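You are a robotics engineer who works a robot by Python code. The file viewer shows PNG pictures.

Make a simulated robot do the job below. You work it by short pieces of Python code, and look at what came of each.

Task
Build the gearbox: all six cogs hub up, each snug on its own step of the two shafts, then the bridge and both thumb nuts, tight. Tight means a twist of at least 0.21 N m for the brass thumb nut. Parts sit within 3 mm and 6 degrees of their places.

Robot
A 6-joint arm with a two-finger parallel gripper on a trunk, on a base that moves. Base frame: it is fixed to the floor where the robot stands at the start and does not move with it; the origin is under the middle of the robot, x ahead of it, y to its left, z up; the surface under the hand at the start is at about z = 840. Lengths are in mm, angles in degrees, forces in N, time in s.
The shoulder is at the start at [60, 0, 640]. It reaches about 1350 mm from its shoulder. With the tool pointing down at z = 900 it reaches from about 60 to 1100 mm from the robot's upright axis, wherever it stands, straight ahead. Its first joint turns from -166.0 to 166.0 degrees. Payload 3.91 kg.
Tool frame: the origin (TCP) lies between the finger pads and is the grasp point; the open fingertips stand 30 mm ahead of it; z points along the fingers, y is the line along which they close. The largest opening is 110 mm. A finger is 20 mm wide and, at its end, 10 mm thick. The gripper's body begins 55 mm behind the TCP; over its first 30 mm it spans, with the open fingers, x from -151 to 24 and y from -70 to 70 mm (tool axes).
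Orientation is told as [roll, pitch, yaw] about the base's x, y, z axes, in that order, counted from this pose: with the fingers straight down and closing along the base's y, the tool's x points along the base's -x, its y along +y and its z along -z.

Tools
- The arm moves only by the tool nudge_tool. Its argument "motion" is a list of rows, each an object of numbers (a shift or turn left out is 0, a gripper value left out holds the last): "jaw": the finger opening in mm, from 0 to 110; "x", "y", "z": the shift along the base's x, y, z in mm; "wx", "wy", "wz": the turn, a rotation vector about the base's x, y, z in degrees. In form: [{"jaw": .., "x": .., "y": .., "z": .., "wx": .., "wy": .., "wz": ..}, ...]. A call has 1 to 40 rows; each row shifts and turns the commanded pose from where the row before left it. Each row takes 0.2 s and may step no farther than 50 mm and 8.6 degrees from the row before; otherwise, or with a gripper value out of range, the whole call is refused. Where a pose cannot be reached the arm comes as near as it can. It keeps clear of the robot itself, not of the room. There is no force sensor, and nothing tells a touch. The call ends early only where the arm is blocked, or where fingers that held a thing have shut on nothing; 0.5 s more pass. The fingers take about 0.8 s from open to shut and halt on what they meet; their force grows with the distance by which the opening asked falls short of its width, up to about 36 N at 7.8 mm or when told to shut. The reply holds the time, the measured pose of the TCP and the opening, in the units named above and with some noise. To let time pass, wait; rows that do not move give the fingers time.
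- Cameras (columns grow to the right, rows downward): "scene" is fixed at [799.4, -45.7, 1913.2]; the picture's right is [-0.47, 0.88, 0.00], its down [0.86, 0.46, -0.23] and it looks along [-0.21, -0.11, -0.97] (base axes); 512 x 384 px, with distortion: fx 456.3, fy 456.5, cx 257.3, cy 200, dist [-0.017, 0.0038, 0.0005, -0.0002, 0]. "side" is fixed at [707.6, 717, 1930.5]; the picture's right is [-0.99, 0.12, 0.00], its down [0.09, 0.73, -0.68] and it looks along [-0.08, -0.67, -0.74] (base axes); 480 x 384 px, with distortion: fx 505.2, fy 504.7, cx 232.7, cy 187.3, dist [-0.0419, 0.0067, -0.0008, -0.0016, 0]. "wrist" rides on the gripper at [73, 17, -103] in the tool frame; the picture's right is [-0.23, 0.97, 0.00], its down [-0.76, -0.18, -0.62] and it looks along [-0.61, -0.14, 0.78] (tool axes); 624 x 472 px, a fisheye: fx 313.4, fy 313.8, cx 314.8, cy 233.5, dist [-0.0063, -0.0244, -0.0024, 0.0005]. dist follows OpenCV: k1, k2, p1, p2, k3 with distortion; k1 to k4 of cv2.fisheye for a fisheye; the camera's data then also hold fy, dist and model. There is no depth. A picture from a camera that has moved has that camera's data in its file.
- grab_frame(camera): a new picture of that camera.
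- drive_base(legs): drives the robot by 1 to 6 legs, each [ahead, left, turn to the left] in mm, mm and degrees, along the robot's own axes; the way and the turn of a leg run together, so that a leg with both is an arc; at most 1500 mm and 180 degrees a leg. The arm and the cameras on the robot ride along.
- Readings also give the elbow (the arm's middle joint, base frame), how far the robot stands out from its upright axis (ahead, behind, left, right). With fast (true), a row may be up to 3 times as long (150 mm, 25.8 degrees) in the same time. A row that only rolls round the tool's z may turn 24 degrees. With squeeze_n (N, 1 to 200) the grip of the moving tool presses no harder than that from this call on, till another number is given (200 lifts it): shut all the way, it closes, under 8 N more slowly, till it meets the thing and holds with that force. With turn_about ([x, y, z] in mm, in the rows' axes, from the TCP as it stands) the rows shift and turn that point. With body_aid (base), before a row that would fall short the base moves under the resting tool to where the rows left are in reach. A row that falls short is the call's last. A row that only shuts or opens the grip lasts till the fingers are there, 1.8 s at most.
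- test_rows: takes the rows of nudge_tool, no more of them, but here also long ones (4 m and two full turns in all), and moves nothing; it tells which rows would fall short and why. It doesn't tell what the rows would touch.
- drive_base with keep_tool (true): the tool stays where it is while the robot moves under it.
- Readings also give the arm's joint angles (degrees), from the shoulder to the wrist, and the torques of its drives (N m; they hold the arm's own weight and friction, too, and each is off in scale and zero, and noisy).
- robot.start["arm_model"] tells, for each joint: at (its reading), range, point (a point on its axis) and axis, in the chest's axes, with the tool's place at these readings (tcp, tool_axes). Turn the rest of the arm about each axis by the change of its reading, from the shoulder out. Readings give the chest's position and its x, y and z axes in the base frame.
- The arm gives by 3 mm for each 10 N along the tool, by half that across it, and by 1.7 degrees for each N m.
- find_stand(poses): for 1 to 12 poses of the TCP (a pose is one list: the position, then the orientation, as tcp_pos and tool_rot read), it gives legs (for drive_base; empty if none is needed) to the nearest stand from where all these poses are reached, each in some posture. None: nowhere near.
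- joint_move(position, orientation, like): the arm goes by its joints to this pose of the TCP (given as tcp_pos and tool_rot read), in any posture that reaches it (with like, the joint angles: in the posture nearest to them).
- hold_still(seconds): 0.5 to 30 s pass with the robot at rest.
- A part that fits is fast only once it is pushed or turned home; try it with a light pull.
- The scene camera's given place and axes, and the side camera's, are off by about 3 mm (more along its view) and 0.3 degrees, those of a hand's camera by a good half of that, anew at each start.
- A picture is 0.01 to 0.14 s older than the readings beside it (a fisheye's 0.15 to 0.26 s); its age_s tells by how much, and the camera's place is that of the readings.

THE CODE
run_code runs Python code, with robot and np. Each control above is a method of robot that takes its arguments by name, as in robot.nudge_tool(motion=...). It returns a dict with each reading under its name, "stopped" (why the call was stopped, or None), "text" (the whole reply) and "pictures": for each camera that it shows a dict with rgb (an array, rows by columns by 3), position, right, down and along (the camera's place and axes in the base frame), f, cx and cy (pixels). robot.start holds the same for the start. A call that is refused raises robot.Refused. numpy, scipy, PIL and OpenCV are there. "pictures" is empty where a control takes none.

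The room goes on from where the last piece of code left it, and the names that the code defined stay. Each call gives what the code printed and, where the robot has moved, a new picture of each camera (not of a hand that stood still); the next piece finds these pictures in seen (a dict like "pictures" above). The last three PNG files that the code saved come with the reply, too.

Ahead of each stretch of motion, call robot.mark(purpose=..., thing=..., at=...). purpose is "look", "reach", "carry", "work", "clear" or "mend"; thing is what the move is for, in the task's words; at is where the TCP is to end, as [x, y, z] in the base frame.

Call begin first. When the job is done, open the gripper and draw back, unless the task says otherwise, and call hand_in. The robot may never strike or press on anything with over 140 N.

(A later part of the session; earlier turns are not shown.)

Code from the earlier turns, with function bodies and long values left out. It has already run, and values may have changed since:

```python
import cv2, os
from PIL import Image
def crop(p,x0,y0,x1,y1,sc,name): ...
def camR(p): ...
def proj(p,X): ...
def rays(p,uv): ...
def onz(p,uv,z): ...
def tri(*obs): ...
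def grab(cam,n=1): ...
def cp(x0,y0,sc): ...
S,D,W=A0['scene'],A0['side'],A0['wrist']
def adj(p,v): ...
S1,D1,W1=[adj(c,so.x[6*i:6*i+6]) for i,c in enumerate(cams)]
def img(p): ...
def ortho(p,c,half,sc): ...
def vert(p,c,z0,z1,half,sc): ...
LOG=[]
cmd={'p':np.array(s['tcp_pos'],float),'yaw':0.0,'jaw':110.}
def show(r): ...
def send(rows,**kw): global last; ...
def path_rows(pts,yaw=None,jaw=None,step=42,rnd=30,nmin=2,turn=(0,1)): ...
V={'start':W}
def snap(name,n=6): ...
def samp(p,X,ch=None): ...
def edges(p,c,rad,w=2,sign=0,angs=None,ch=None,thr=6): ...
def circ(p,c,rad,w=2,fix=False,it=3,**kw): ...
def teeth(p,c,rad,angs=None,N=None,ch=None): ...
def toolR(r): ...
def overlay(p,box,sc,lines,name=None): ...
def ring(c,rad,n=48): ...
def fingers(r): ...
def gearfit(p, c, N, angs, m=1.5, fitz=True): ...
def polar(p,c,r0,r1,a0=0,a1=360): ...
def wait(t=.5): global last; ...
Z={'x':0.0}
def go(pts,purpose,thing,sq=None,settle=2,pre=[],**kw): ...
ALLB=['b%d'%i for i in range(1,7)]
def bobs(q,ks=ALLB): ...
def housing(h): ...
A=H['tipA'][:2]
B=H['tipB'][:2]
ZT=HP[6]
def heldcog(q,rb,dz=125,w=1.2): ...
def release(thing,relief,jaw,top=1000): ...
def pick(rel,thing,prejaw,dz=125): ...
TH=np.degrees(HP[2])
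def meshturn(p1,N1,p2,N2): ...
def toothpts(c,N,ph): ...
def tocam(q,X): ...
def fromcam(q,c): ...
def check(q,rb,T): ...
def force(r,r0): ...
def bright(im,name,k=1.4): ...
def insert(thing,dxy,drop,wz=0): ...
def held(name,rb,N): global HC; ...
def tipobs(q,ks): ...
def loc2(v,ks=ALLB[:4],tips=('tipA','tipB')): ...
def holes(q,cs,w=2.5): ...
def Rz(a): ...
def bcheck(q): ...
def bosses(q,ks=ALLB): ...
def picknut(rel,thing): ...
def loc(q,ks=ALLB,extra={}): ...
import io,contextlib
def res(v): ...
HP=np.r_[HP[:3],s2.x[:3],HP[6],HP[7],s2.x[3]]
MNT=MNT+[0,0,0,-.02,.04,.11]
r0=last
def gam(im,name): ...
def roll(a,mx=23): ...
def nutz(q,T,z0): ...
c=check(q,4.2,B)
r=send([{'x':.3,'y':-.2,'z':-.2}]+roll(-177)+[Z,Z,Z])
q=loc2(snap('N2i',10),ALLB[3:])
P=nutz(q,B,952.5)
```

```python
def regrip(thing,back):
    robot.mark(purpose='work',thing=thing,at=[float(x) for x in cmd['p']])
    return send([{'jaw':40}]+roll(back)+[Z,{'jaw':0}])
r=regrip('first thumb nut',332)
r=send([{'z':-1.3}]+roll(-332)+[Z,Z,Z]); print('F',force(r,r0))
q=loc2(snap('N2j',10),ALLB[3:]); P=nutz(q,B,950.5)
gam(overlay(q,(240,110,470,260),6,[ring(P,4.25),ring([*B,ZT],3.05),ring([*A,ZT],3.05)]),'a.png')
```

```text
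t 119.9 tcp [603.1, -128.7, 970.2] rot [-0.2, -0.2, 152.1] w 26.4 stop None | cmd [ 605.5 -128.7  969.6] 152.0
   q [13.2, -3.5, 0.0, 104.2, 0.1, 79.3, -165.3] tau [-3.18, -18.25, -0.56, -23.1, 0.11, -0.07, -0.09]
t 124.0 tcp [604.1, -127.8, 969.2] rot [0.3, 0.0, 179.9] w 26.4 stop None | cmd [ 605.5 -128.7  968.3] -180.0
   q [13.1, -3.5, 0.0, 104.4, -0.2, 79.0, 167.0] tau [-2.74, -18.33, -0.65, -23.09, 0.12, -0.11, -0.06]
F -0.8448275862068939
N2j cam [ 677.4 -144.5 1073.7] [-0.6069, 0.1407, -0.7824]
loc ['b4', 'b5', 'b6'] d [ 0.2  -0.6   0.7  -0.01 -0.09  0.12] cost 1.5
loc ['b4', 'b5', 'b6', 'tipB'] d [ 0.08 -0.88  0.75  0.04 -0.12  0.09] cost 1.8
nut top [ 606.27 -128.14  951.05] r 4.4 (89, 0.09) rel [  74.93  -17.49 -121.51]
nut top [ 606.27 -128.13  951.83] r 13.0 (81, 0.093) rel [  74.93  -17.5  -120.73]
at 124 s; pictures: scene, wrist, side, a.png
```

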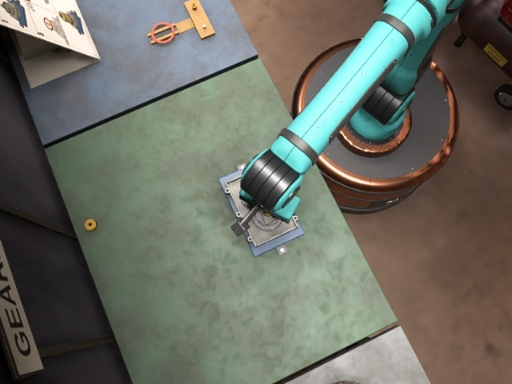

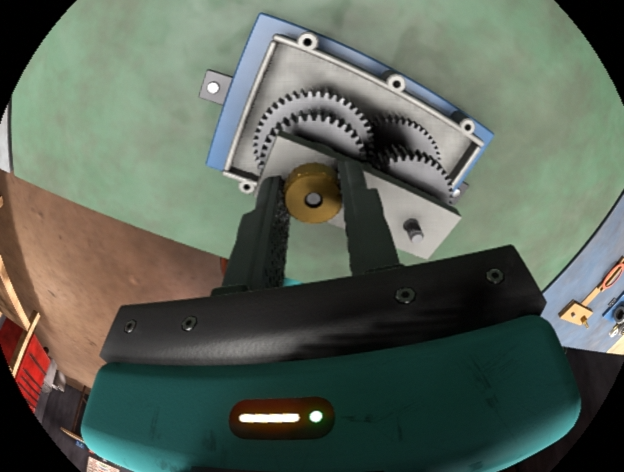

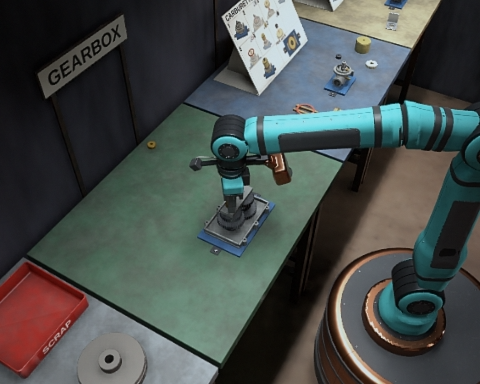

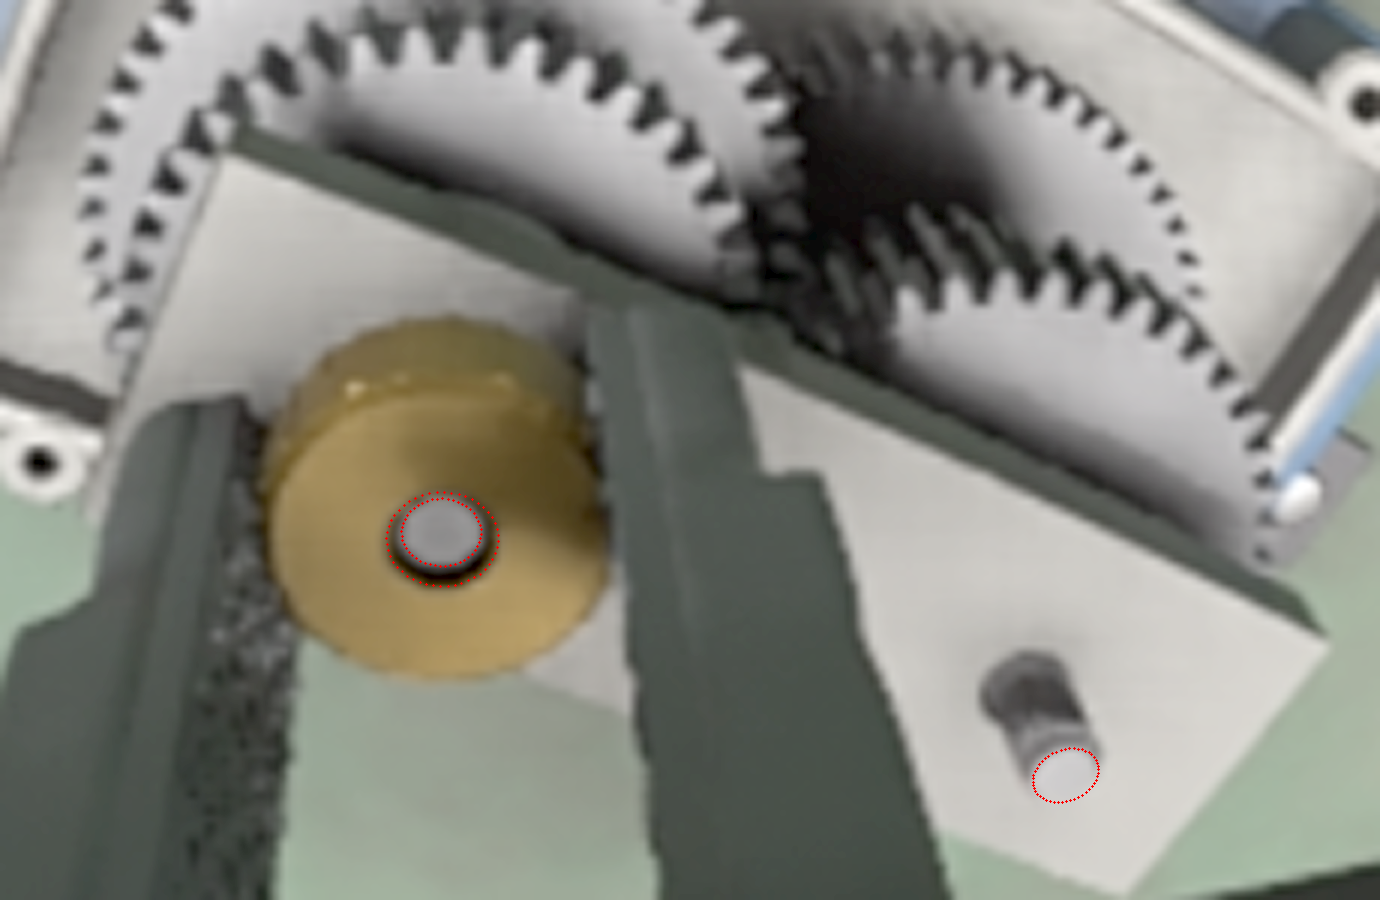

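```python
r=regrip('first thumb nut',332)
r=send([{'z':-.5}]+roll(-332)+[Z,Z,Z]); print('F',force(r,r0))
q=loc2(snap('N2k',10),ALLB[3:]); P=nutz(q,B,950); print(q['position'])
gam(overlay(q,(240,110,470,260),6,[ring(P,4.25),ring([*B,ZT],3.05),ring([*A,ZT],3.05),ring([*B,936.7],14)]),'a.png')
```

```text
t 129.4 tcp [603.8, -127.6, 969.4] rot [0.2, -0.2, 152.1] w 26.5 stop None | cmd [ 605.5 -128.7  968.3] 152.0
   q [13.2, -3.5, 0.0, 104.3, 0.0, 79.2, -165.3] tau [-3.01, -19.35, -0.49, -22.38, 0.17, -0.34, -0.14]
t 133.5 tcp [603.8, -126.2, 970.7] rot [0.2, -0.1, -180.0] w 26.5 stop None | cmd [ 605.5 -128.7  967.8] -180.0
   q [13.1, -3.5, 0.0, 104.4, -0.2, 79.0, 166.8] tau [-2.55, -18.1, -0.59, -22.93, 0.04, -0.22, -0.02]
F -0.5689655172413765
N2k cam [ 675.4 -142.5 1072.5] [-0.6091, 0.1381, -0.781]
loc ['b4', 'b5', 'b6'] d [ 1.03 -1.62 -0.59 -0.13 -0.16  0.11] cost 3.6
loc ['b4', 'b5', 'b6', 'tipB'] d [ 1.34 -1.97 -0.64 -0.03 -0.11  0.16] cost 4.7
nut top [ 606.29 -128.06  950.19] r 4.28 (90, 0.049) rel [  74.3   -17.18 -121.59]
nut top [ 606.26 -128.19  950.82] r 13.01 (88, 0.119) rel [  74.33  -17.06 -120.96]
[ 680.58 -145.25 1071.78]
at 134 s; pictures: scene, wrist, side, a.png
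```

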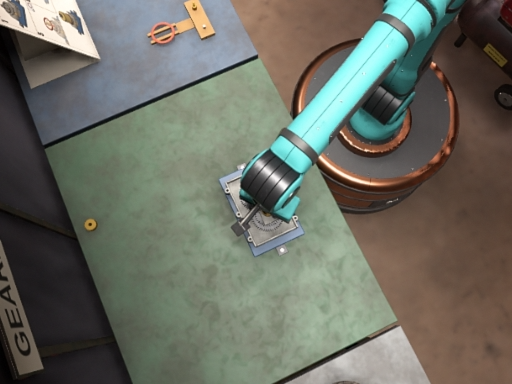

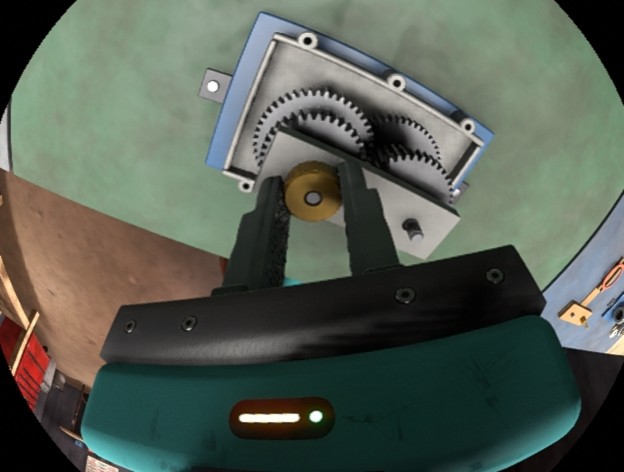

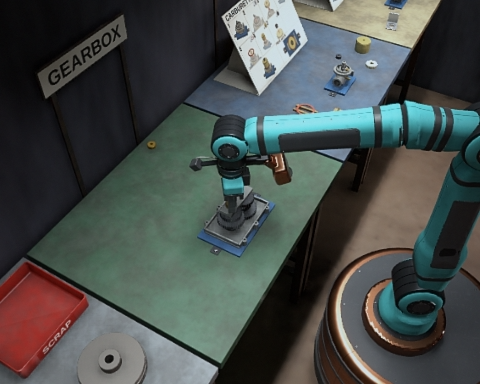

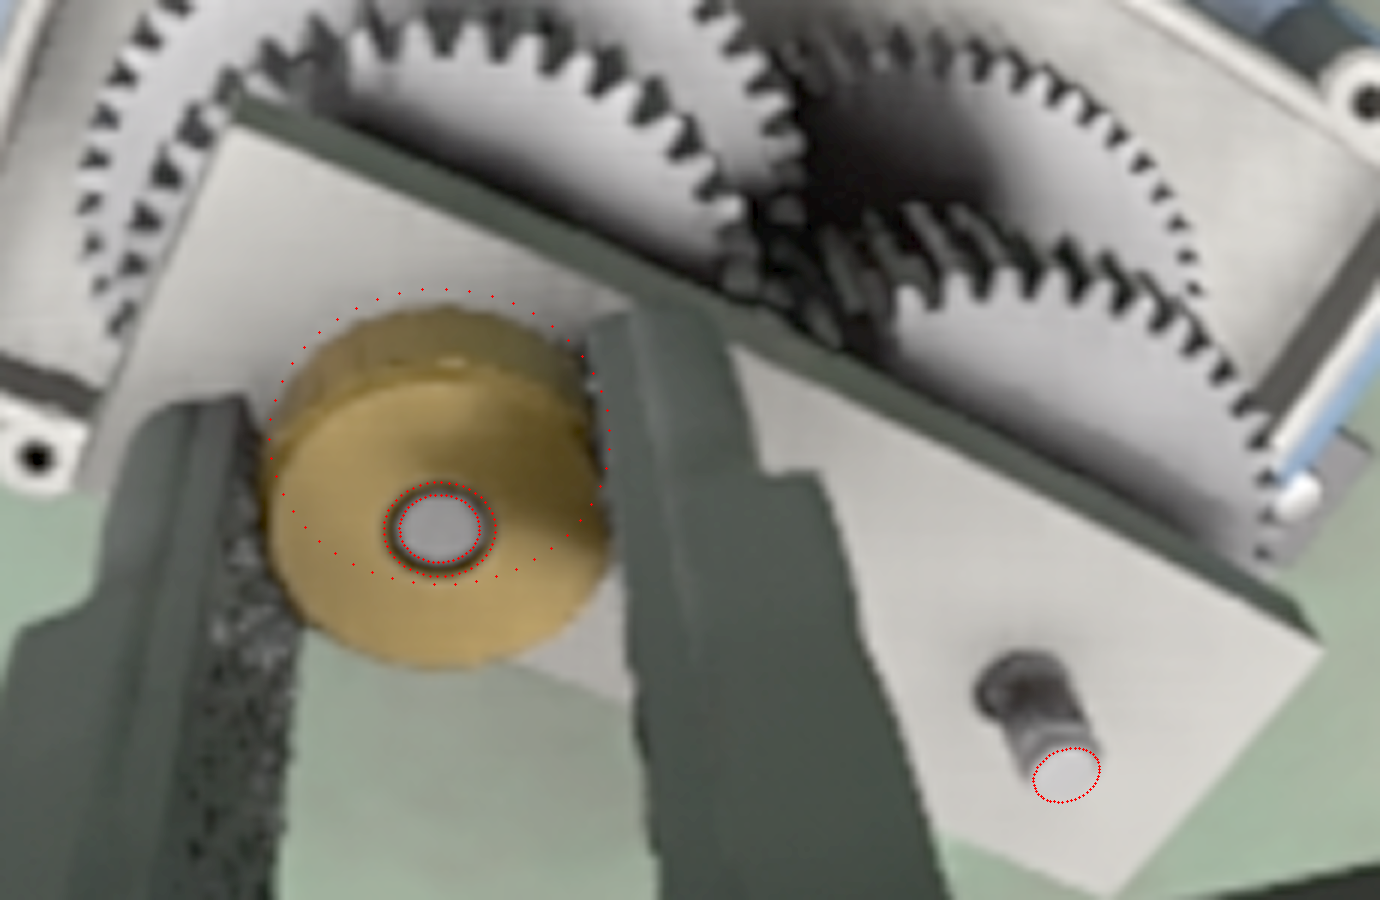

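```python
t7=np.array([l['joint torques'][6] for l in LOG[:-8]]); T0=t7.mean(); print('tau7 zero',T0,t7.std())
def regrip(thing,back,dz=0):
    robot.mark(purpose='work',thing=thing,at=[float(x) for x in cmd['p']+[0,0,dz]])
    return send([{'jaw':40}]+([{'z':dz}] if dz else [])+roll(back)+[Z,{'jaw':0}])
r=regrip('first thumb nut',332,2.2)
for a in (-200,-132):
    r=send(roll(a)+([Z,Z,Z] if a>-200 else [])); tw=r['joint torques'][6]-T0; print('F',force(r,r0),'twist',tw)
    if tw>.25: wait(); break
q=loc2(snap('N2l',10),ALLB[3:] if cmd['yaw']<-120 else ALLB); P=nutz(q,B,949); print(q['position'])
gam(overlay(q,(240,110,470,260),6,[ring(P,4.25),ring([*B,ZT],3.05),ring([*A,ZT],3.05),ring([*B,936.7],14)]),'a.png')
```

```text
tau7 zero -0.14196721311475413 0.04393809624994392
t 139.0 tcp [603.6, -128.0, 970.6] rot [0.2, -0.2, 152.1] w 26.7 stop None | cmd [ 605.5 -128.7  970. ] 152.0
   q [13.2, -3.5, 0.0, 104.2, 0.0, 79.3, -165.3] tau [-2.83, -19.9, -0.56, -24.26, 0.13, -0.15, -0.1]
t 141.6 tcp [604.0, -128.7, 971.6] rot [0.2, 0.0, -48.2] w 26.7 stop None | cmd [ 605.5 -128.7  970. ] -48.0
   q [13.3, -3.6, 0.0, 104.3, 0.2, 78.9, 34.9] tau [-3.47, -22.73, -0.52, -23.32, 0.24, 0.58, -0.11]
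F -1.2413793103448256 twist 0.03196721311475413
t 143.7 tcp [603.5, -127.3, 969.9] rot [0.2, -0.1, 179.7] w 26.7 stop None | cmd [ 605.5 -128.7  970. ] -180.0
   q [13.1, -3.6, 0.0, 104.4, -0.3, 79.1, 167.3] tau [-4.18, -21.28, -0.46, -24.01, 0.36, 0.01, -0.09]
F -2.431034482758621 twist 0.051967213114754135
N2l cam [ 676.5 -143.8 1073.9] [-0.608, 0.1404, -0.7814]
loc ['b4', 'b5', 'b6'] d [ 0.62 -1.14  0.46 -0.06 -0.06  0.05] cost 1.4
loc ['b4', 'b5', 'b6', 'tipB'] d [ 0.7  -1.18  0.45 -0.05 -0.05  0.06] cost 1.4
nut top [ 606.28 -128.08  949.7 ] r 4.27 (90, 0.053) rel [  74.28  -17.55 -123.12]
nut top [ 606.24 -128.24  949.98] r 13.08 (88, 0.102) rel [  74.32  -17.39 -122.84]
[ 680.57 -145.63 1072.82]
at 144 s; pictures: scene, wrist, side, a.png
```

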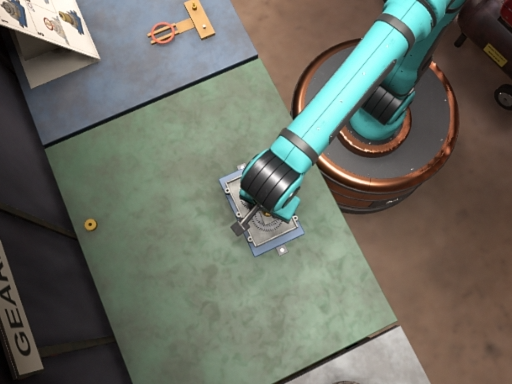

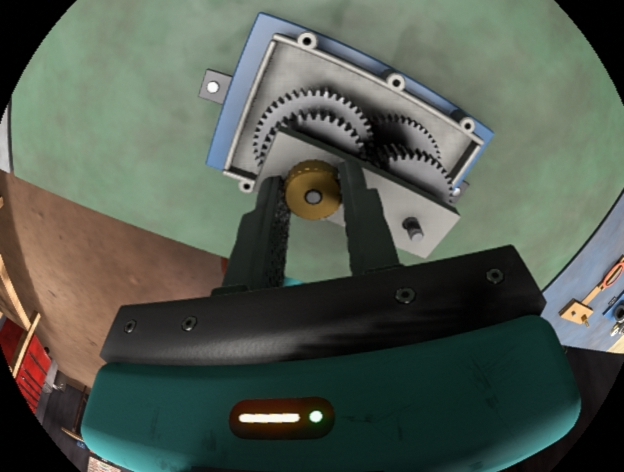

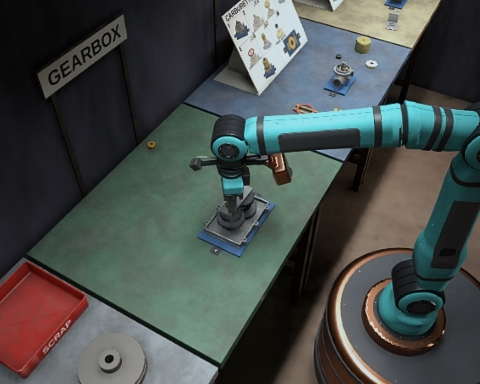

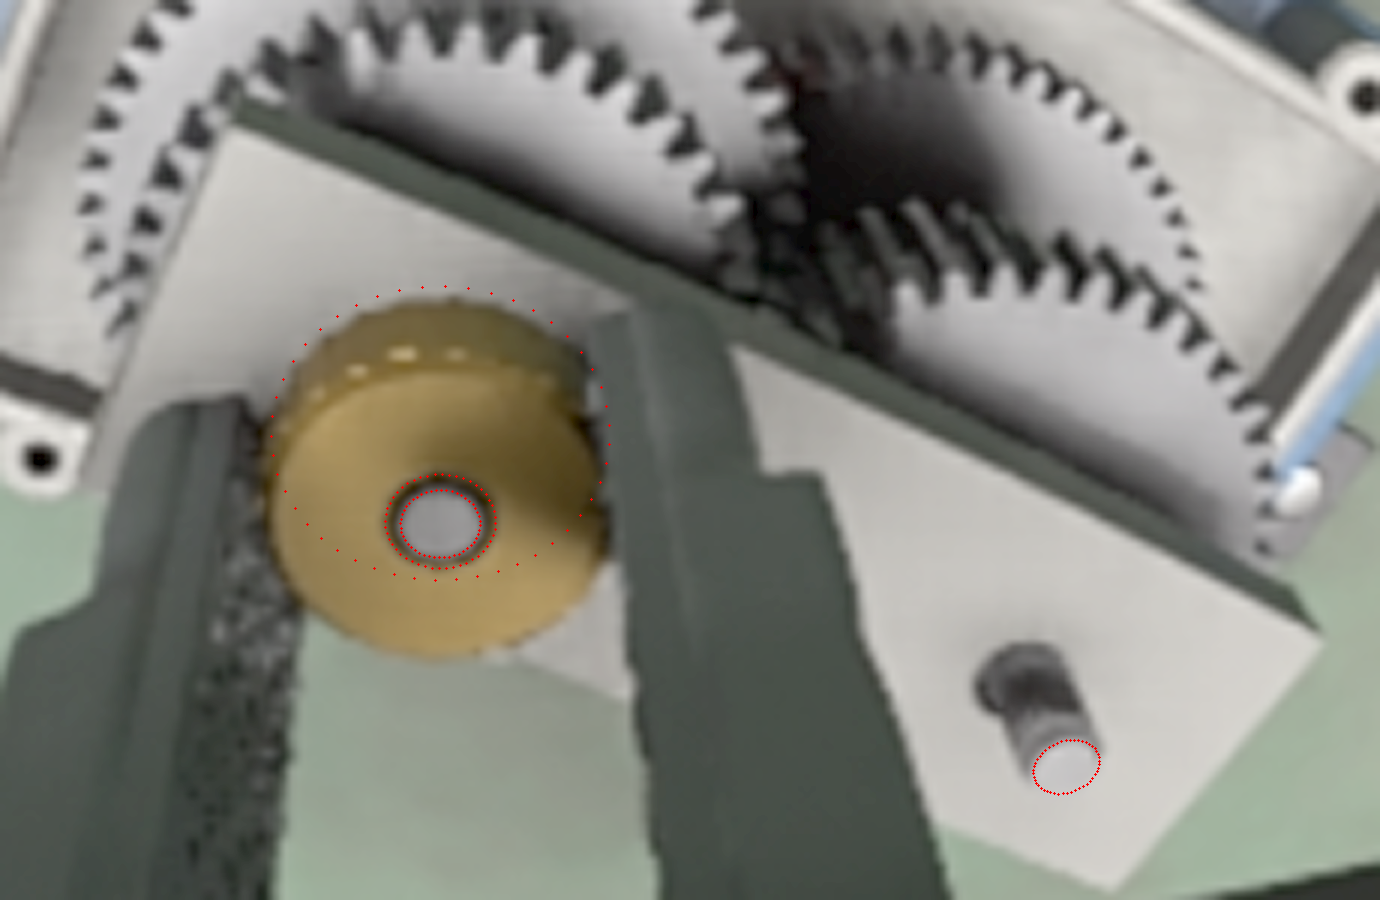

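```python
def tighten(parts,lim=.3):
    for a in parts:
        r=send(roll(a)); tw=r['joint torques'][6]-T0; print('   F',round(force(r,r0),1),'twist',round(tw,2))
        if tw>lim or r['stopped']: break
    r=wait(); print('twist',r['joint torques'][6]-T0)
r=regrip('first thumb nut',332)
tighten([-66]*5)
q=loc2(snap('N2m',10),ALLB); P=nutz(q,B,949); print(q['position'])
gam(overlay(q,(200,110,470,260),5,[ring(P,4.25),ring([*B,ZT],3.05),ring([*A,ZT],3.05),ring([*B,936.7],14)]),'a.png')
```

```text
t 149.1 tcp [603.0, -127.7, 971.2] rot [0.1, 0.0, 152.0] w 26.8 stop None | cmd [ 605.5 -128.7  970. ] 152.0
   q [13.2, -3.6, 0.0, 104.3, 0.0, 79.3, -165.2] tau [-2.16, -21.4, -0.34, -23.3, -0.37, 0.51, -0.14]
t 150.7 tcp [603.5, -127.3, 971.0] rot [0.2, 0.0, 85.9] w 26.5 stop None | cmd [ 605.5 -128.7  970. ] 86.0
   q [13.2, -3.5, 0.0, 104.2, 0.0, 79.3, -99.1] tau [-0.81, -21.66, -0.71, -23.65, -0.37, 0.32, -0.19]
   F -1.8 twist -0.05
t 152.3 tcp [604.1, -128.3, 969.8] rot [0.2, 0.0, 20.2] w 26.5 stop None | cmd [ 605.5 -128.7  970. ] 20.0
   q [13.3, -3.5, 0.0, 104.2, 0.2, 79.2, -33.5] tau [-1.4, -22.14, -0.55, -23.92, -0.08, 0.37, 0.0]
   F -2.3 twist 0.14
t 153.8 tcp [603.0, -127.9, 971.4] rot [0.1, 0.0, -46.0] w 26.5 stop None | cmd [ 605.5 -128.7  970. ] -46.0
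   q [13.2, -3.7, 0.0, 104.3, 0.1, 79.1, 32.8] tau [-0.88, -19.46, -0.57, -22.22, -0.77, 0.23, -0.21]
   F 0.7 twist -0.07
t 155.2 tcp [604.3, -127.4, 970.4] rot [0.1, 0.0, -111.6] w 26.5 stop None | cmd [ 605.5 -128.7  970. ] -112.0
   q [13.2, -3.6, 0.0, 104.3, 0.0, 79.1, 98.3] tau [-0.77, -19.92, -0.65, -21.68, -0.47, 0.56, 0.12]
   F 1.6 twist 0.26
t 156.6 tcp [604.1, -127.8, 970.5] rot [0.0, -0.2, -177.5] w 26.5 stop None | cmd [ 605.5 -128.7  970. ] -178.0
   q [13.3, -3.5, 0.0, 104.2, 0.1, 79.3, 164.3] tau [-1.41, -19.17, -0.45, -22.7, -0.08, 0.29, 0.09]
   F -0.2 twist 0.23
t 157.1 tcp [604.1, -127.8, 970.5] rot [-0.1, -0.2, -177.6] w 26.9 stop None | cmd [ 605.5 -128.7  970. ] -178.0
   q [13.3, -3.5, 0.0, 104.2, 0.1, 79.3, 164.4] tau [-1.29, -19.2, -0.63, -22.43, 0.09, 0.15, -0.11]
twist 0.03196721311475413
N2m cam [ 677.5 -140.9 1074.5] [-0.6144, 0.1197, -0.7799]
loc ['b3', 'b4', 'b5', 'b6'] d [ 1.31 -1.05 -0.23 -0.08 -0.07 -0.03] cost 2.1
loc ['b3', 'b4', 'b5', 'b6', 'tipB'] d [ 1.21 -0.91 -0.21 -0.12 -0.09 -0.04] cost 2.2
nut top [ 606.29 -128.06  949.52] r 4.27 (90, 0.053) rel [  74.85  -17.75 -124.57]
nut top [ 606.27 -128.12  949.54] r 12.99 (88, 0.135) rel [  74.86  -17.69 -124.55]
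[ 681.71 -143.18 1074.09]
at 157 s; pictures: scene, wrist, side, a.png
```

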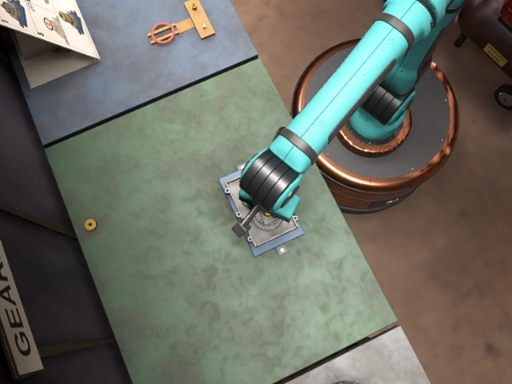

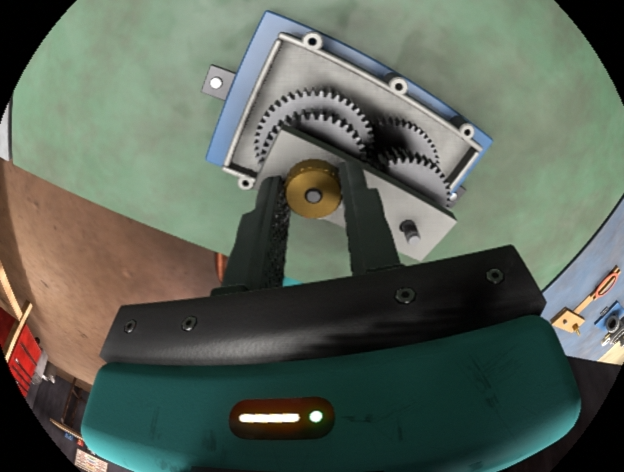

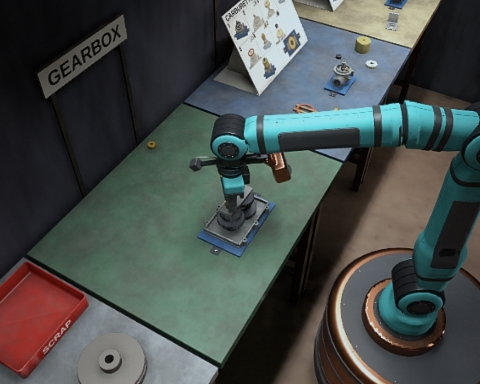

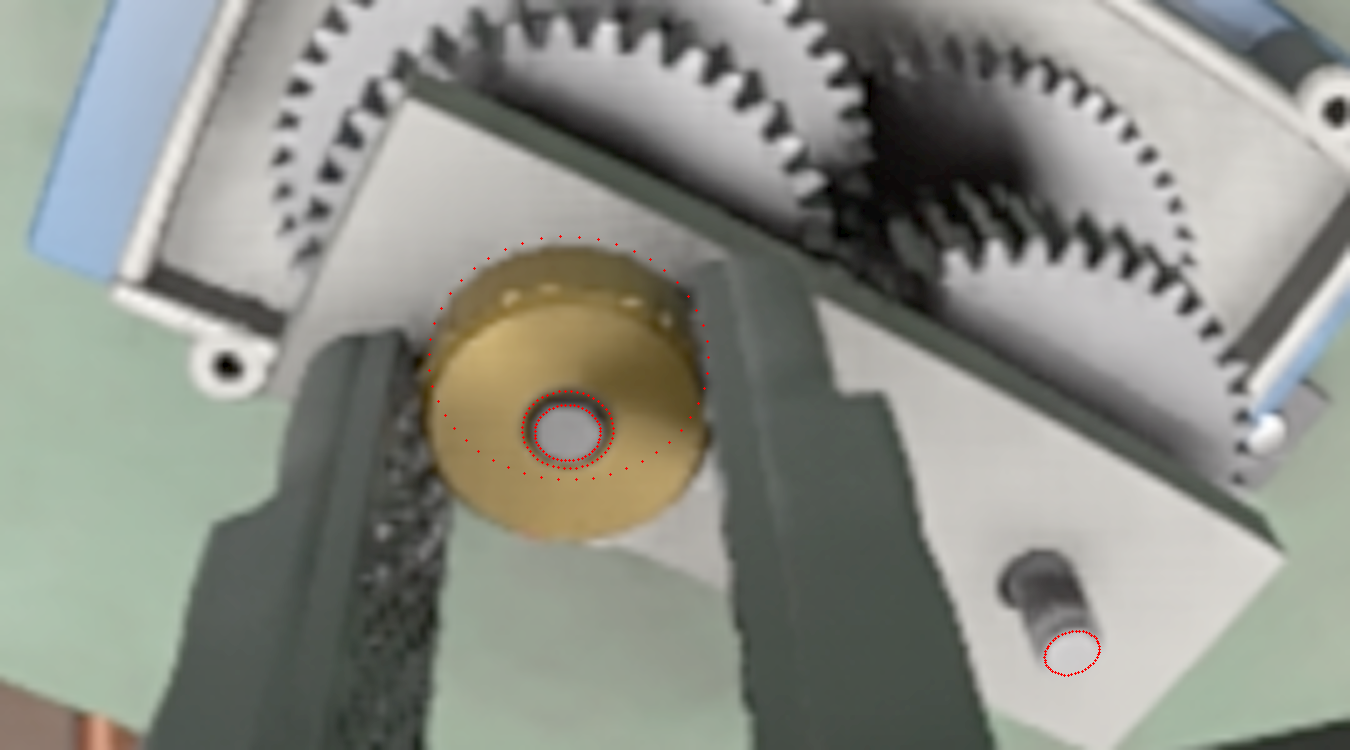

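```python
robot.mark(purpose='work',thing='first thumb nut',at=[float(x) for x in cmd['p']])
r=send([{'jaw':0}],squeeze_n=200)
for a in (-2,-2,-2):
    r=send([{'wz':a}]); tw=r['joint torques'][6]-T0; print('   twist',round(tw,2))
    if tw>.38: break
```

```text
t 157.7 tcp [604.2, -127.8, 970.5] rot [-0.1, -0.2, -177.6] w 26.8 stop None | cmd [ 605.5 -128.7  970. ] -178.0
   q [13.2, -3.5, 0.0, 104.2, 0.1, 79.3, 164.5] tau [-2.18, -18.27, -0.5, -23.04, 0.55, -0.06, 0.06]
t 158.3 tcp [604.2, -127.8, 970.5] rot [-0.1, -0.2, -179.1] w 26.8 stop None | cmd [ 605.5 -128.7  970. ] -180.0
   q [13.2, -3.5, 0.0, 104.2, 0.1, 79.4, 165.9] tau [-1.08, -19.92, -0.57, -21.4, -0.02, 0.35, 0.16]
   twist 0.3
t 159.0 tcp [604.3, -127.8, 970.4] rot [0.0, -0.2, 178.5] w 26.7 stop None | cmd [ 605.5 -128.7  970. ] -182.0
   q [13.2, -3.5, 0.0, 104.1, 0.0, 79.4, 168.3] tau [-2.38, -18.52, -0.52, -22.69, 0.27, 0.2, 0.14]
   twist 0.28
t 159.5 tcp [604.1, -127.8, 970.4] rot [0.0, -0.3, 176.5] w 26.8 stop None | cmd [ 605.5 -128.7  970. ] -184.0
   q [13.2, -3.5, 0.0, 104.1, 0.0, 79.5, 170.3] tau [-1.13, -19.83, -0.5, -21.85, -0.03, 0.27, 0.09]
   twist 0.23
at 160 s; pictures: scene, wrist, side
```

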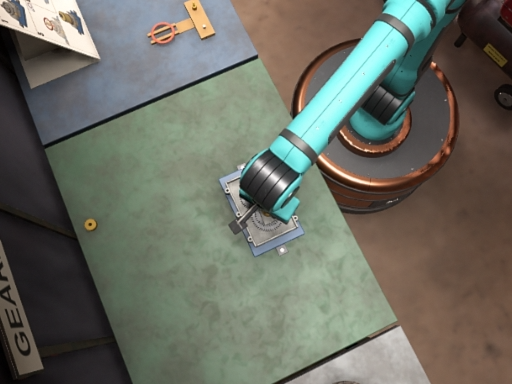

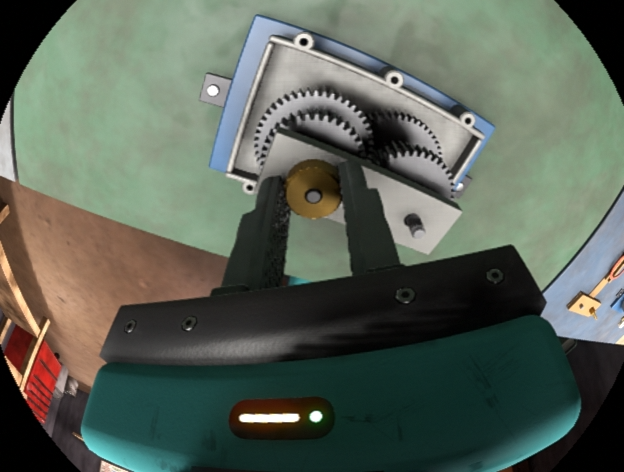

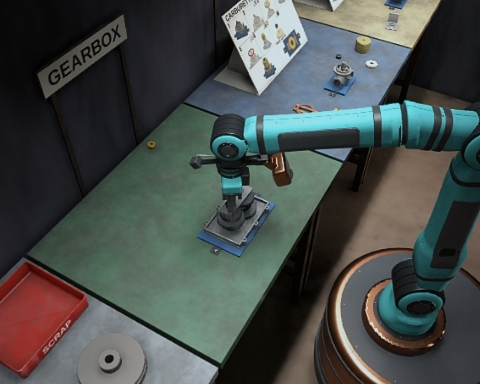

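```python
wait()
q=loc2(snap('N2n',12),ALLB); P=nutz(q,B,949)
ims=[];oo=[]
for n,z in (('N2j',951.1),('N2k',950.2),('N2l',949.7),('N2m',949.5),('N2n',949.5)):
    with contextlib.redirect_stdout(io.StringIO()):
        v=loc2(V[n],ALLB); Pn=nutz(v,B,z)
    ims.append(polar(v,Pn,11,18.5,-100,80)); oo.append(ortho(v,Pn,20,11))
    print(n,teeth(v,Pn-[0,0,.6],13.6,angs=np.arange(-80,55,.25)),teeth(v,Pn-[0,0,.6],13.6,angs=np.arange(-80,55,.25),N=24),teeth(v,Pn-[0,0,1],13.9,angs=np.arange(115,215,.25),N=24,ch=(1,-1,0)))
Image.fromarray(np.clip(np.vstack(ims)*2,0,255).astype(np.uint8)).save('a.png')
gam(np.hstack(oo[2:]),'b.png')
```

```text
t 160.0 tcp [604.1, -127.8, 970.4] rot [0.0, -0.3, 176.4] w 26.8 stop None | cmd [ 605.5 -128.7  970. ] -184.0
   q [13.2, -3.5, 0.0, 104.1, 0.0, 79.5, 170.4] tau [-1.67, -19.61, -0.48, -22.05, -0.53, 0.28, 0.14]
N2n cam [ 676.6 -148.4 1073.6] [-0.602, 0.1787, -0.7783]
loc ['b3', 'b4', 'b5', 'b6'] d [ 0.74 -0.52 -0.26  0.01 -0.05  0.07] cost 1.9
loc ['b3', 'b4', 'b5', 'b6', 'tipB'] d [ 0.96  0.01 -0.19 -0.12 -0.    0.11] cost 2.9
nut top [ 606.3  -128.01  949.46] r 4.26 (90, 0.052) rel [  75.07  -17.27 -124.3 ]
nut top [ 606.24 -128.22  949.61] r 12.97 (88, 0.137) rel [  75.12  -17.06 -124.15]
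N2j (24, -1.45, 1.6) (24, -1.45, 1.6) (24, -2.61, 0.4)
N2k (18, 1.24, 1.0) (24, -0.5, 0.8) (24, -1.27, 0.9)
N2l (24, -2.63, 1.9) (24, -2.63, 1.9) (24, -2.29, 0.7)
N2m (41, 1.97, 0.8) (24, -4.48, 0.6) (24, -4.27, 0.3)
N2n (25, -5.57, 1.3) (24, -5.78, 1.1) (24, -5.04, 0.7)
at 160 s; pictures: scene, wrist, side, a.png, b.png
```

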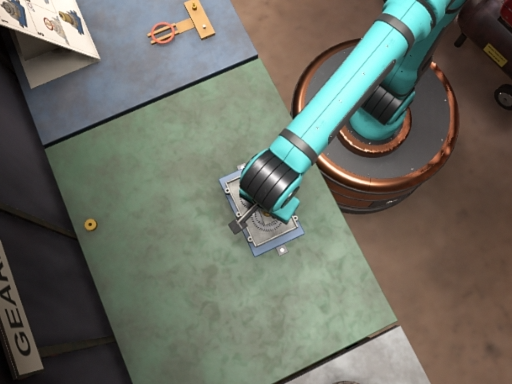

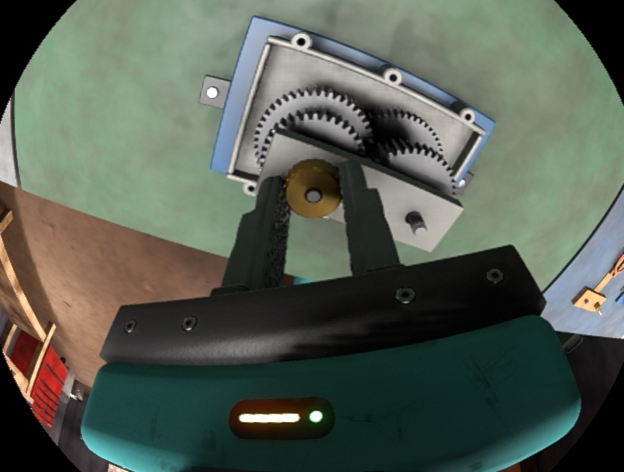

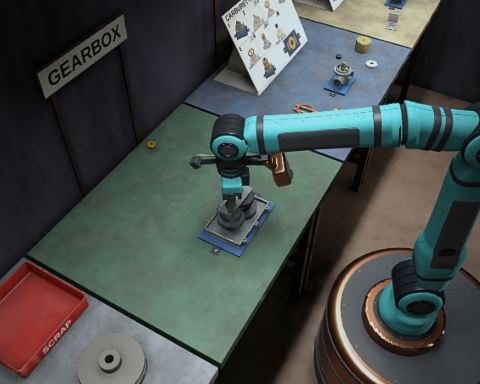

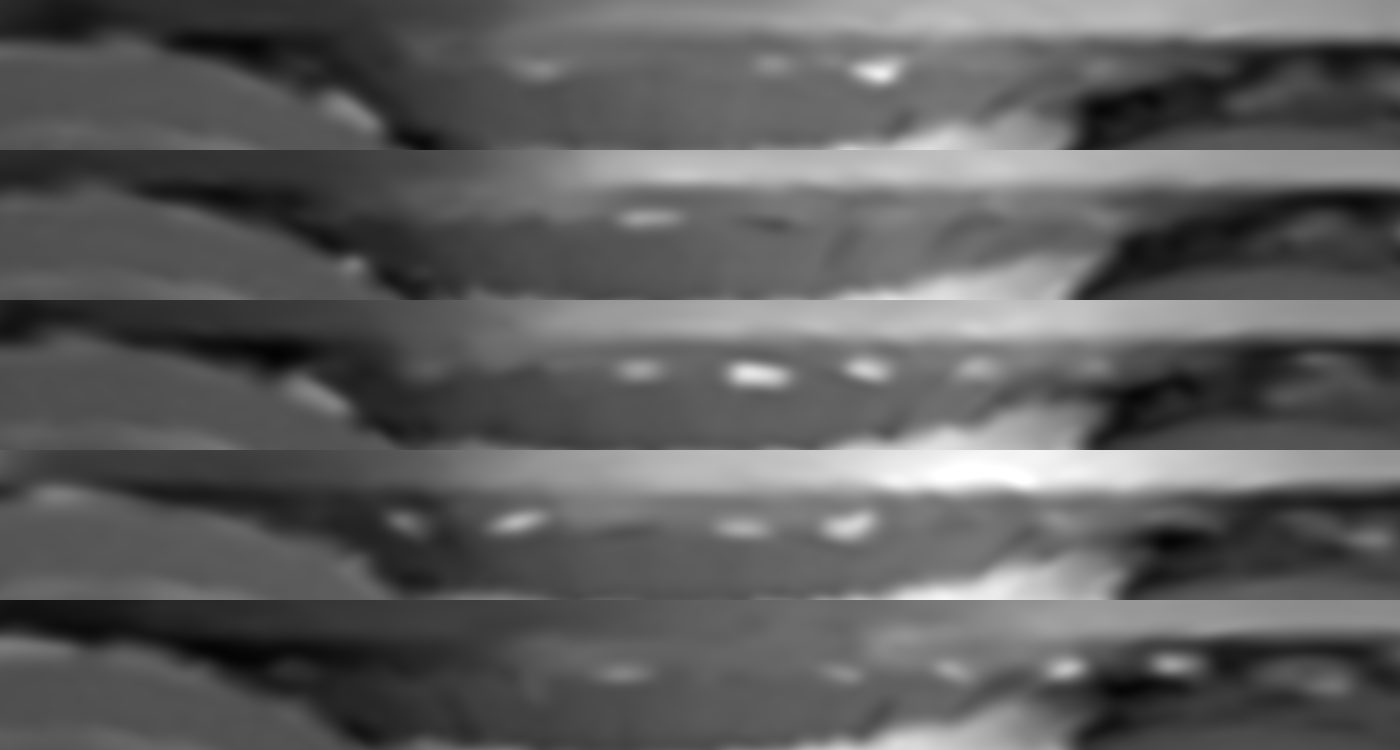

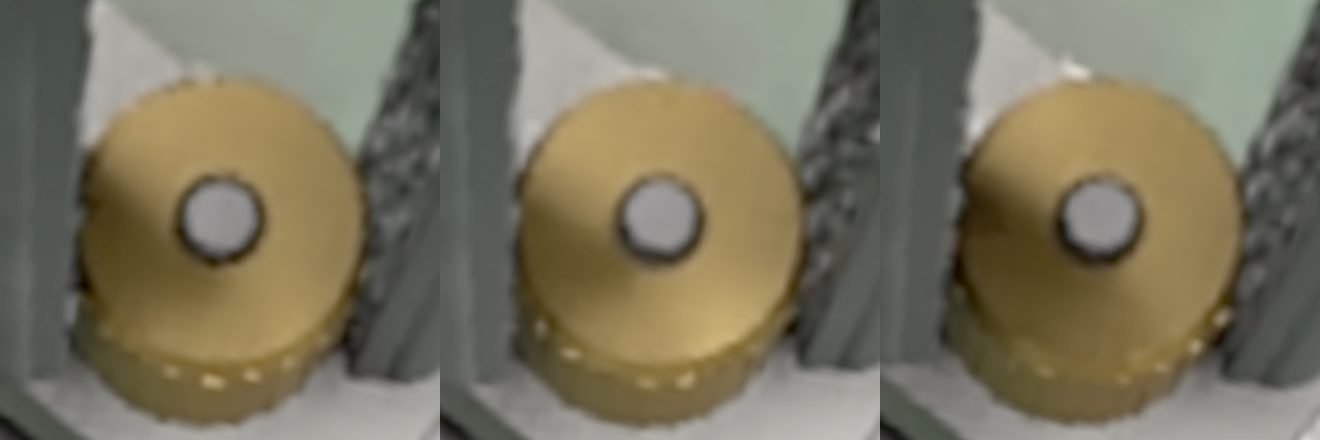

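```python
r=regrip('first thumb nut',45,-1.0)
for a in (-10,-10,-10,-10):
    r=send([{'wz':a/2}]*2); tw=r['joint torques'][6]-T0; print('   twist',round(tw,2))
    if tw>.42: break
r=wait(); print(r['joint torques'][6]-T0)
q=loc2(snap('N2o',12),ALLB); P=nutz(q,B,949.5)
def knurl(v,Pn):
    y=v['r']['cmd']['yaw']+180
    print('knurl',teeth(v,Pn-[0,0,.6],13.6,angs=y+np.arange(-80,55,.25),N=24),teeth(v,Pn-[0,0,1],13.9,angs=y+np.arange(115,215,.25),N=24,ch=(1,-1,0)))
knurl(q,P)
gam(overlay(q,(200,110,470,260),5,[ring(P,4.25),ring([*A,ZT],3.05)]),'a.png')
```

```text
t 162.2 tcp [603.0, -127.8, 970.1] rot [-0.1, -0.3, -139.1] w 26.2 stop None | cmd [ 605.5 -128.7  969. ] -139.0
   q [13.1, -3.5, 0.0, 104.3, -0.2, 79.3, 125.9] tau [-3.46, -21.13, -0.61, -23.31, 0.03, 0.38, -0.1]
t 163.1 tcp [603.3, -127.6, 970.1] rot [0.1, 0.1, -148.3] w 26.7 stop None | cmd [ 605.5 -128.7  969. ] -149.0
   q [13.2, -3.6, 0.0, 104.4, 0.0, 79.0, 135.1] tau [-1.31, -19.62, -0.63, -21.8, 0.0, 0.47, 0.22]
   twist 0.36
t 164.1 tcp [604.0, -126.6, 971.5] rot [0.2, 0.0, -158.7] w 27.0 stop None | cmd [ 605.5 -128.7  969. ] -159.0
   q [13.1, -3.6, 0.0, 104.3, -0.1, 78.9, 145.6] tau [-2.15, -19.35, -0.47, -22.24, -0.08, 0.39, 0.11]
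   twist 0.25
t 165.0 tcp [603.5, -126.8, 971.5] rot [0.3, 0.0, -168.8] w 26.4 stop None | cmd [ 605.5 -128.7  969. ] -169.0
   q [13.2, -3.6, 0.0, 104.4, -0.2, 79.0, 155.6] tau [-1.25, -19.79, -0.45, -21.82, -0.16, 0.38, -0.1]
   twist 0.04
t 165.9 tcp [603.6, -126.8, 971.4] rot [0.2, -0.2, -178.5] w 26.6 stop None | cmd [ 605.5 -128.7  969. ] -179.0
   q [13.1, -3.5, 0.0, 104.3, -0.2, 79.2, 165.3] tau [-1.78, -18.91, -0.51, -22.44, -0.11, 0.28, 0.2]
   twist 0.34
t 166.4 tcp [603.6, -126.8, 971.4] rot [0.2, -0.2, -178.6] w 26.6 stop None | cmd [ 605.5 -128.7  969. ] -179.0
   q [13.1, -3.5, 0.0, 104.3, -0.2, 79.2, 165.5] tau [-1.27, -19.43, -0.52, -22.15, 0.11, 0.11, 0.02]
0.16196721311475412
N2o cam [ 677.4 -142.  1073.6] [-0.6128, 0.1247, -0.7803]
loc ['b3', 'b4', 'b5', 'b6'] d [ 0.84 -1.12  0.15 -0.05 -0.02  0.  ] cost 2.1
loc ['b3', 'b4', 'b5', 'b6', 'tipB'] d [ 0.61 -1.05  0.17 -0.07 -0.07 -0.03] cost 2.5
nut top [ 606.28 -128.09  949.53] r 4.28 (90, 0.053) rel [  75.02  -16.93 -123.28]
nut top [ 606.23 -128.33  949.48] r 13.06 (89, 0.11) rel [  75.07  -16.69 -123.33]
knurl (24, -6.47, 0.3) (24, 7.15, 0.5)
at 166 s; pictures: scene, wrist, side, a.png
```

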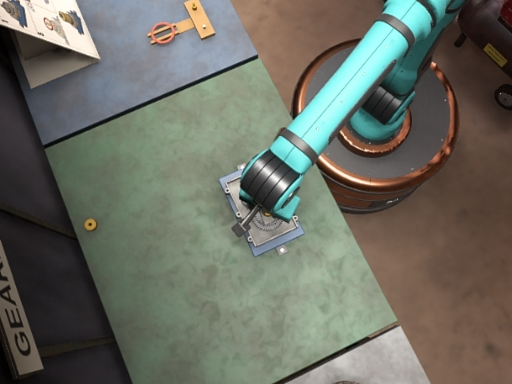

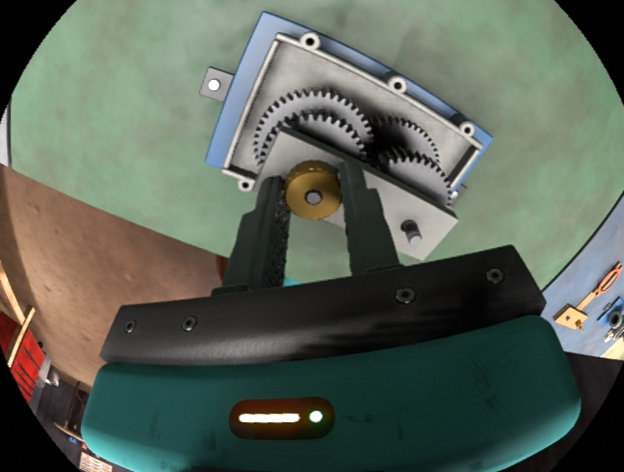

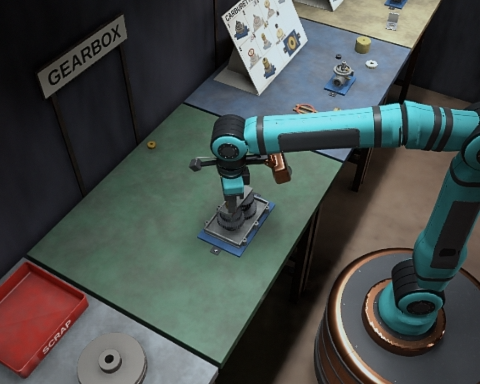

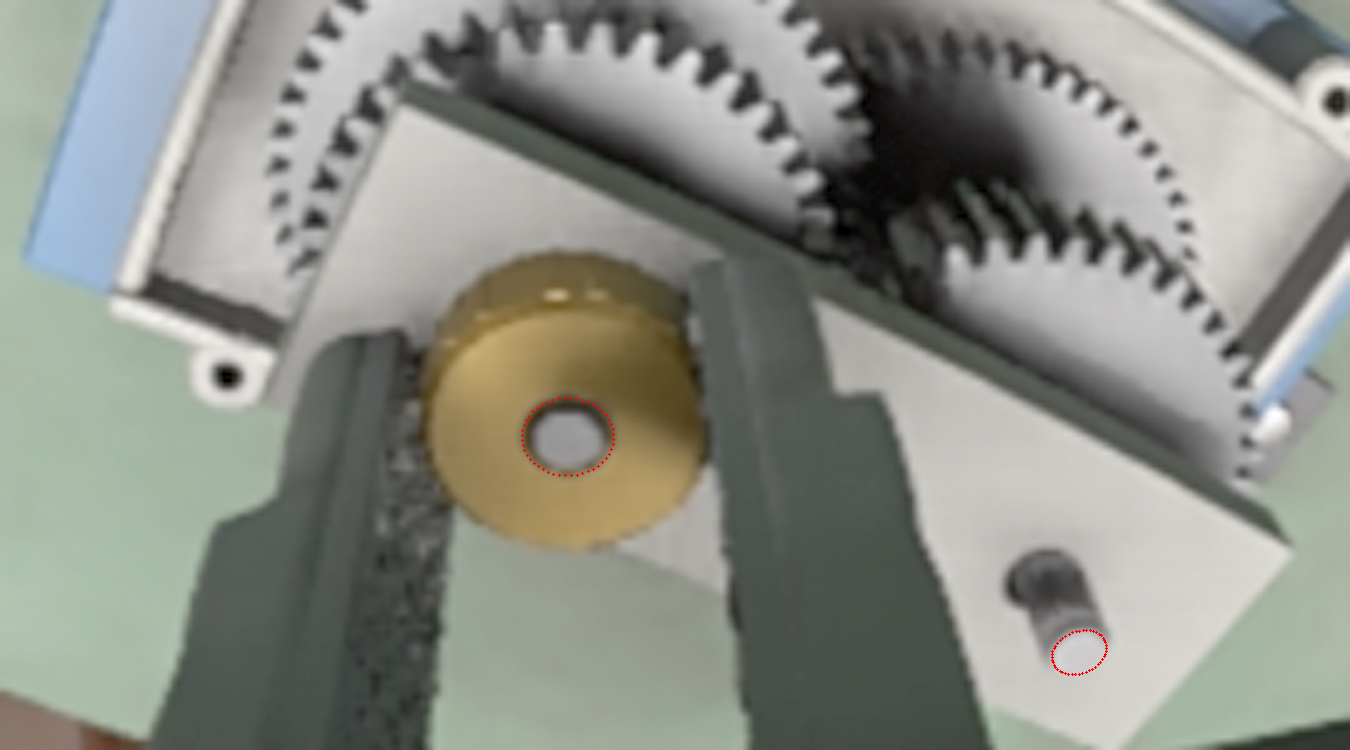

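```python
print('sign',tri((S1,(43,372)),(D1,(47,99))))
print('table edge',onz(S1,[(45,150),(133,383)],838.4))
print('wall foot',onz(S1,[(0,100),(30,200),(50,330)],0))
f=cp(200,110,5)
for z in (936.5,937.5):
    c=onz(q,[f(403,107),f(1296,548)],z); d=c[0]-c[1]; u=np.array([np.cos(HP[2]),np.sin(HP[2])]); n=np.array([-u[1],u[0]]); m=c.mean(0)[:2]-HP[:2]
    print(z,np.linalg.norm(d),np.degrees(np.arctan2(d[1],d[0]))-TH,m@u,m@n)
v=adj(V['Brh'],MNT); f=cp(200,20,4); c=onz(v,[f(241,217),f(494,152),f(633,801),f(434,839)],v['position'][2]-175.8); print([np.linalg.norm(c[i]-c[i-1]) for i in range(4)])
gam(cv2.resize(S['rgb'][:,:200],None,fx=2.5,fy=2.5),'a.png'); gam(cv2.resize(D['rgb'][:280,:280],None,fx=3,fy=3),'b.png'); gam(cv2.resize(V['G2h']['rgb'],None,fx=1.6,fy=1.6),'c.png')
for n,uv in (('G2h',(86.5,197)),('G3h',(67.5,269))): print(onz(adj(V[n],MNT),uv,850.4))
```

```text
sign (array([1024.76, -285.7 , 1203.89]), [4.05, 4.05])
table edge [[ 709.11 -700.64  838.4 ]
 [1072.27 -219.75  838.4 ]]
wall foot [[  533.86 -1535.02     0.  ]
 [  860.05 -1141.59     0.  ]
 [ 1272.16  -760.18     0.  ]]
936.5 110.96688087820166 -0.9793217512213346 0.025198318893896364 -17.77954769021688
937.5 110.15281749650975 -0.979321751221363 0.48617781232680807 -18.159181684643414
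[np.float64(111.28905211661889), np.float64(35.70379352808062), np.float64(111.4787048395397), np.float64(35.754078026141975)]
[[ 816.24 -492.05  850.4 ]]
[[ 816.12 -491.58  850.4 ]]
at 166 s; pictures: a.png, b.png, c.png
```

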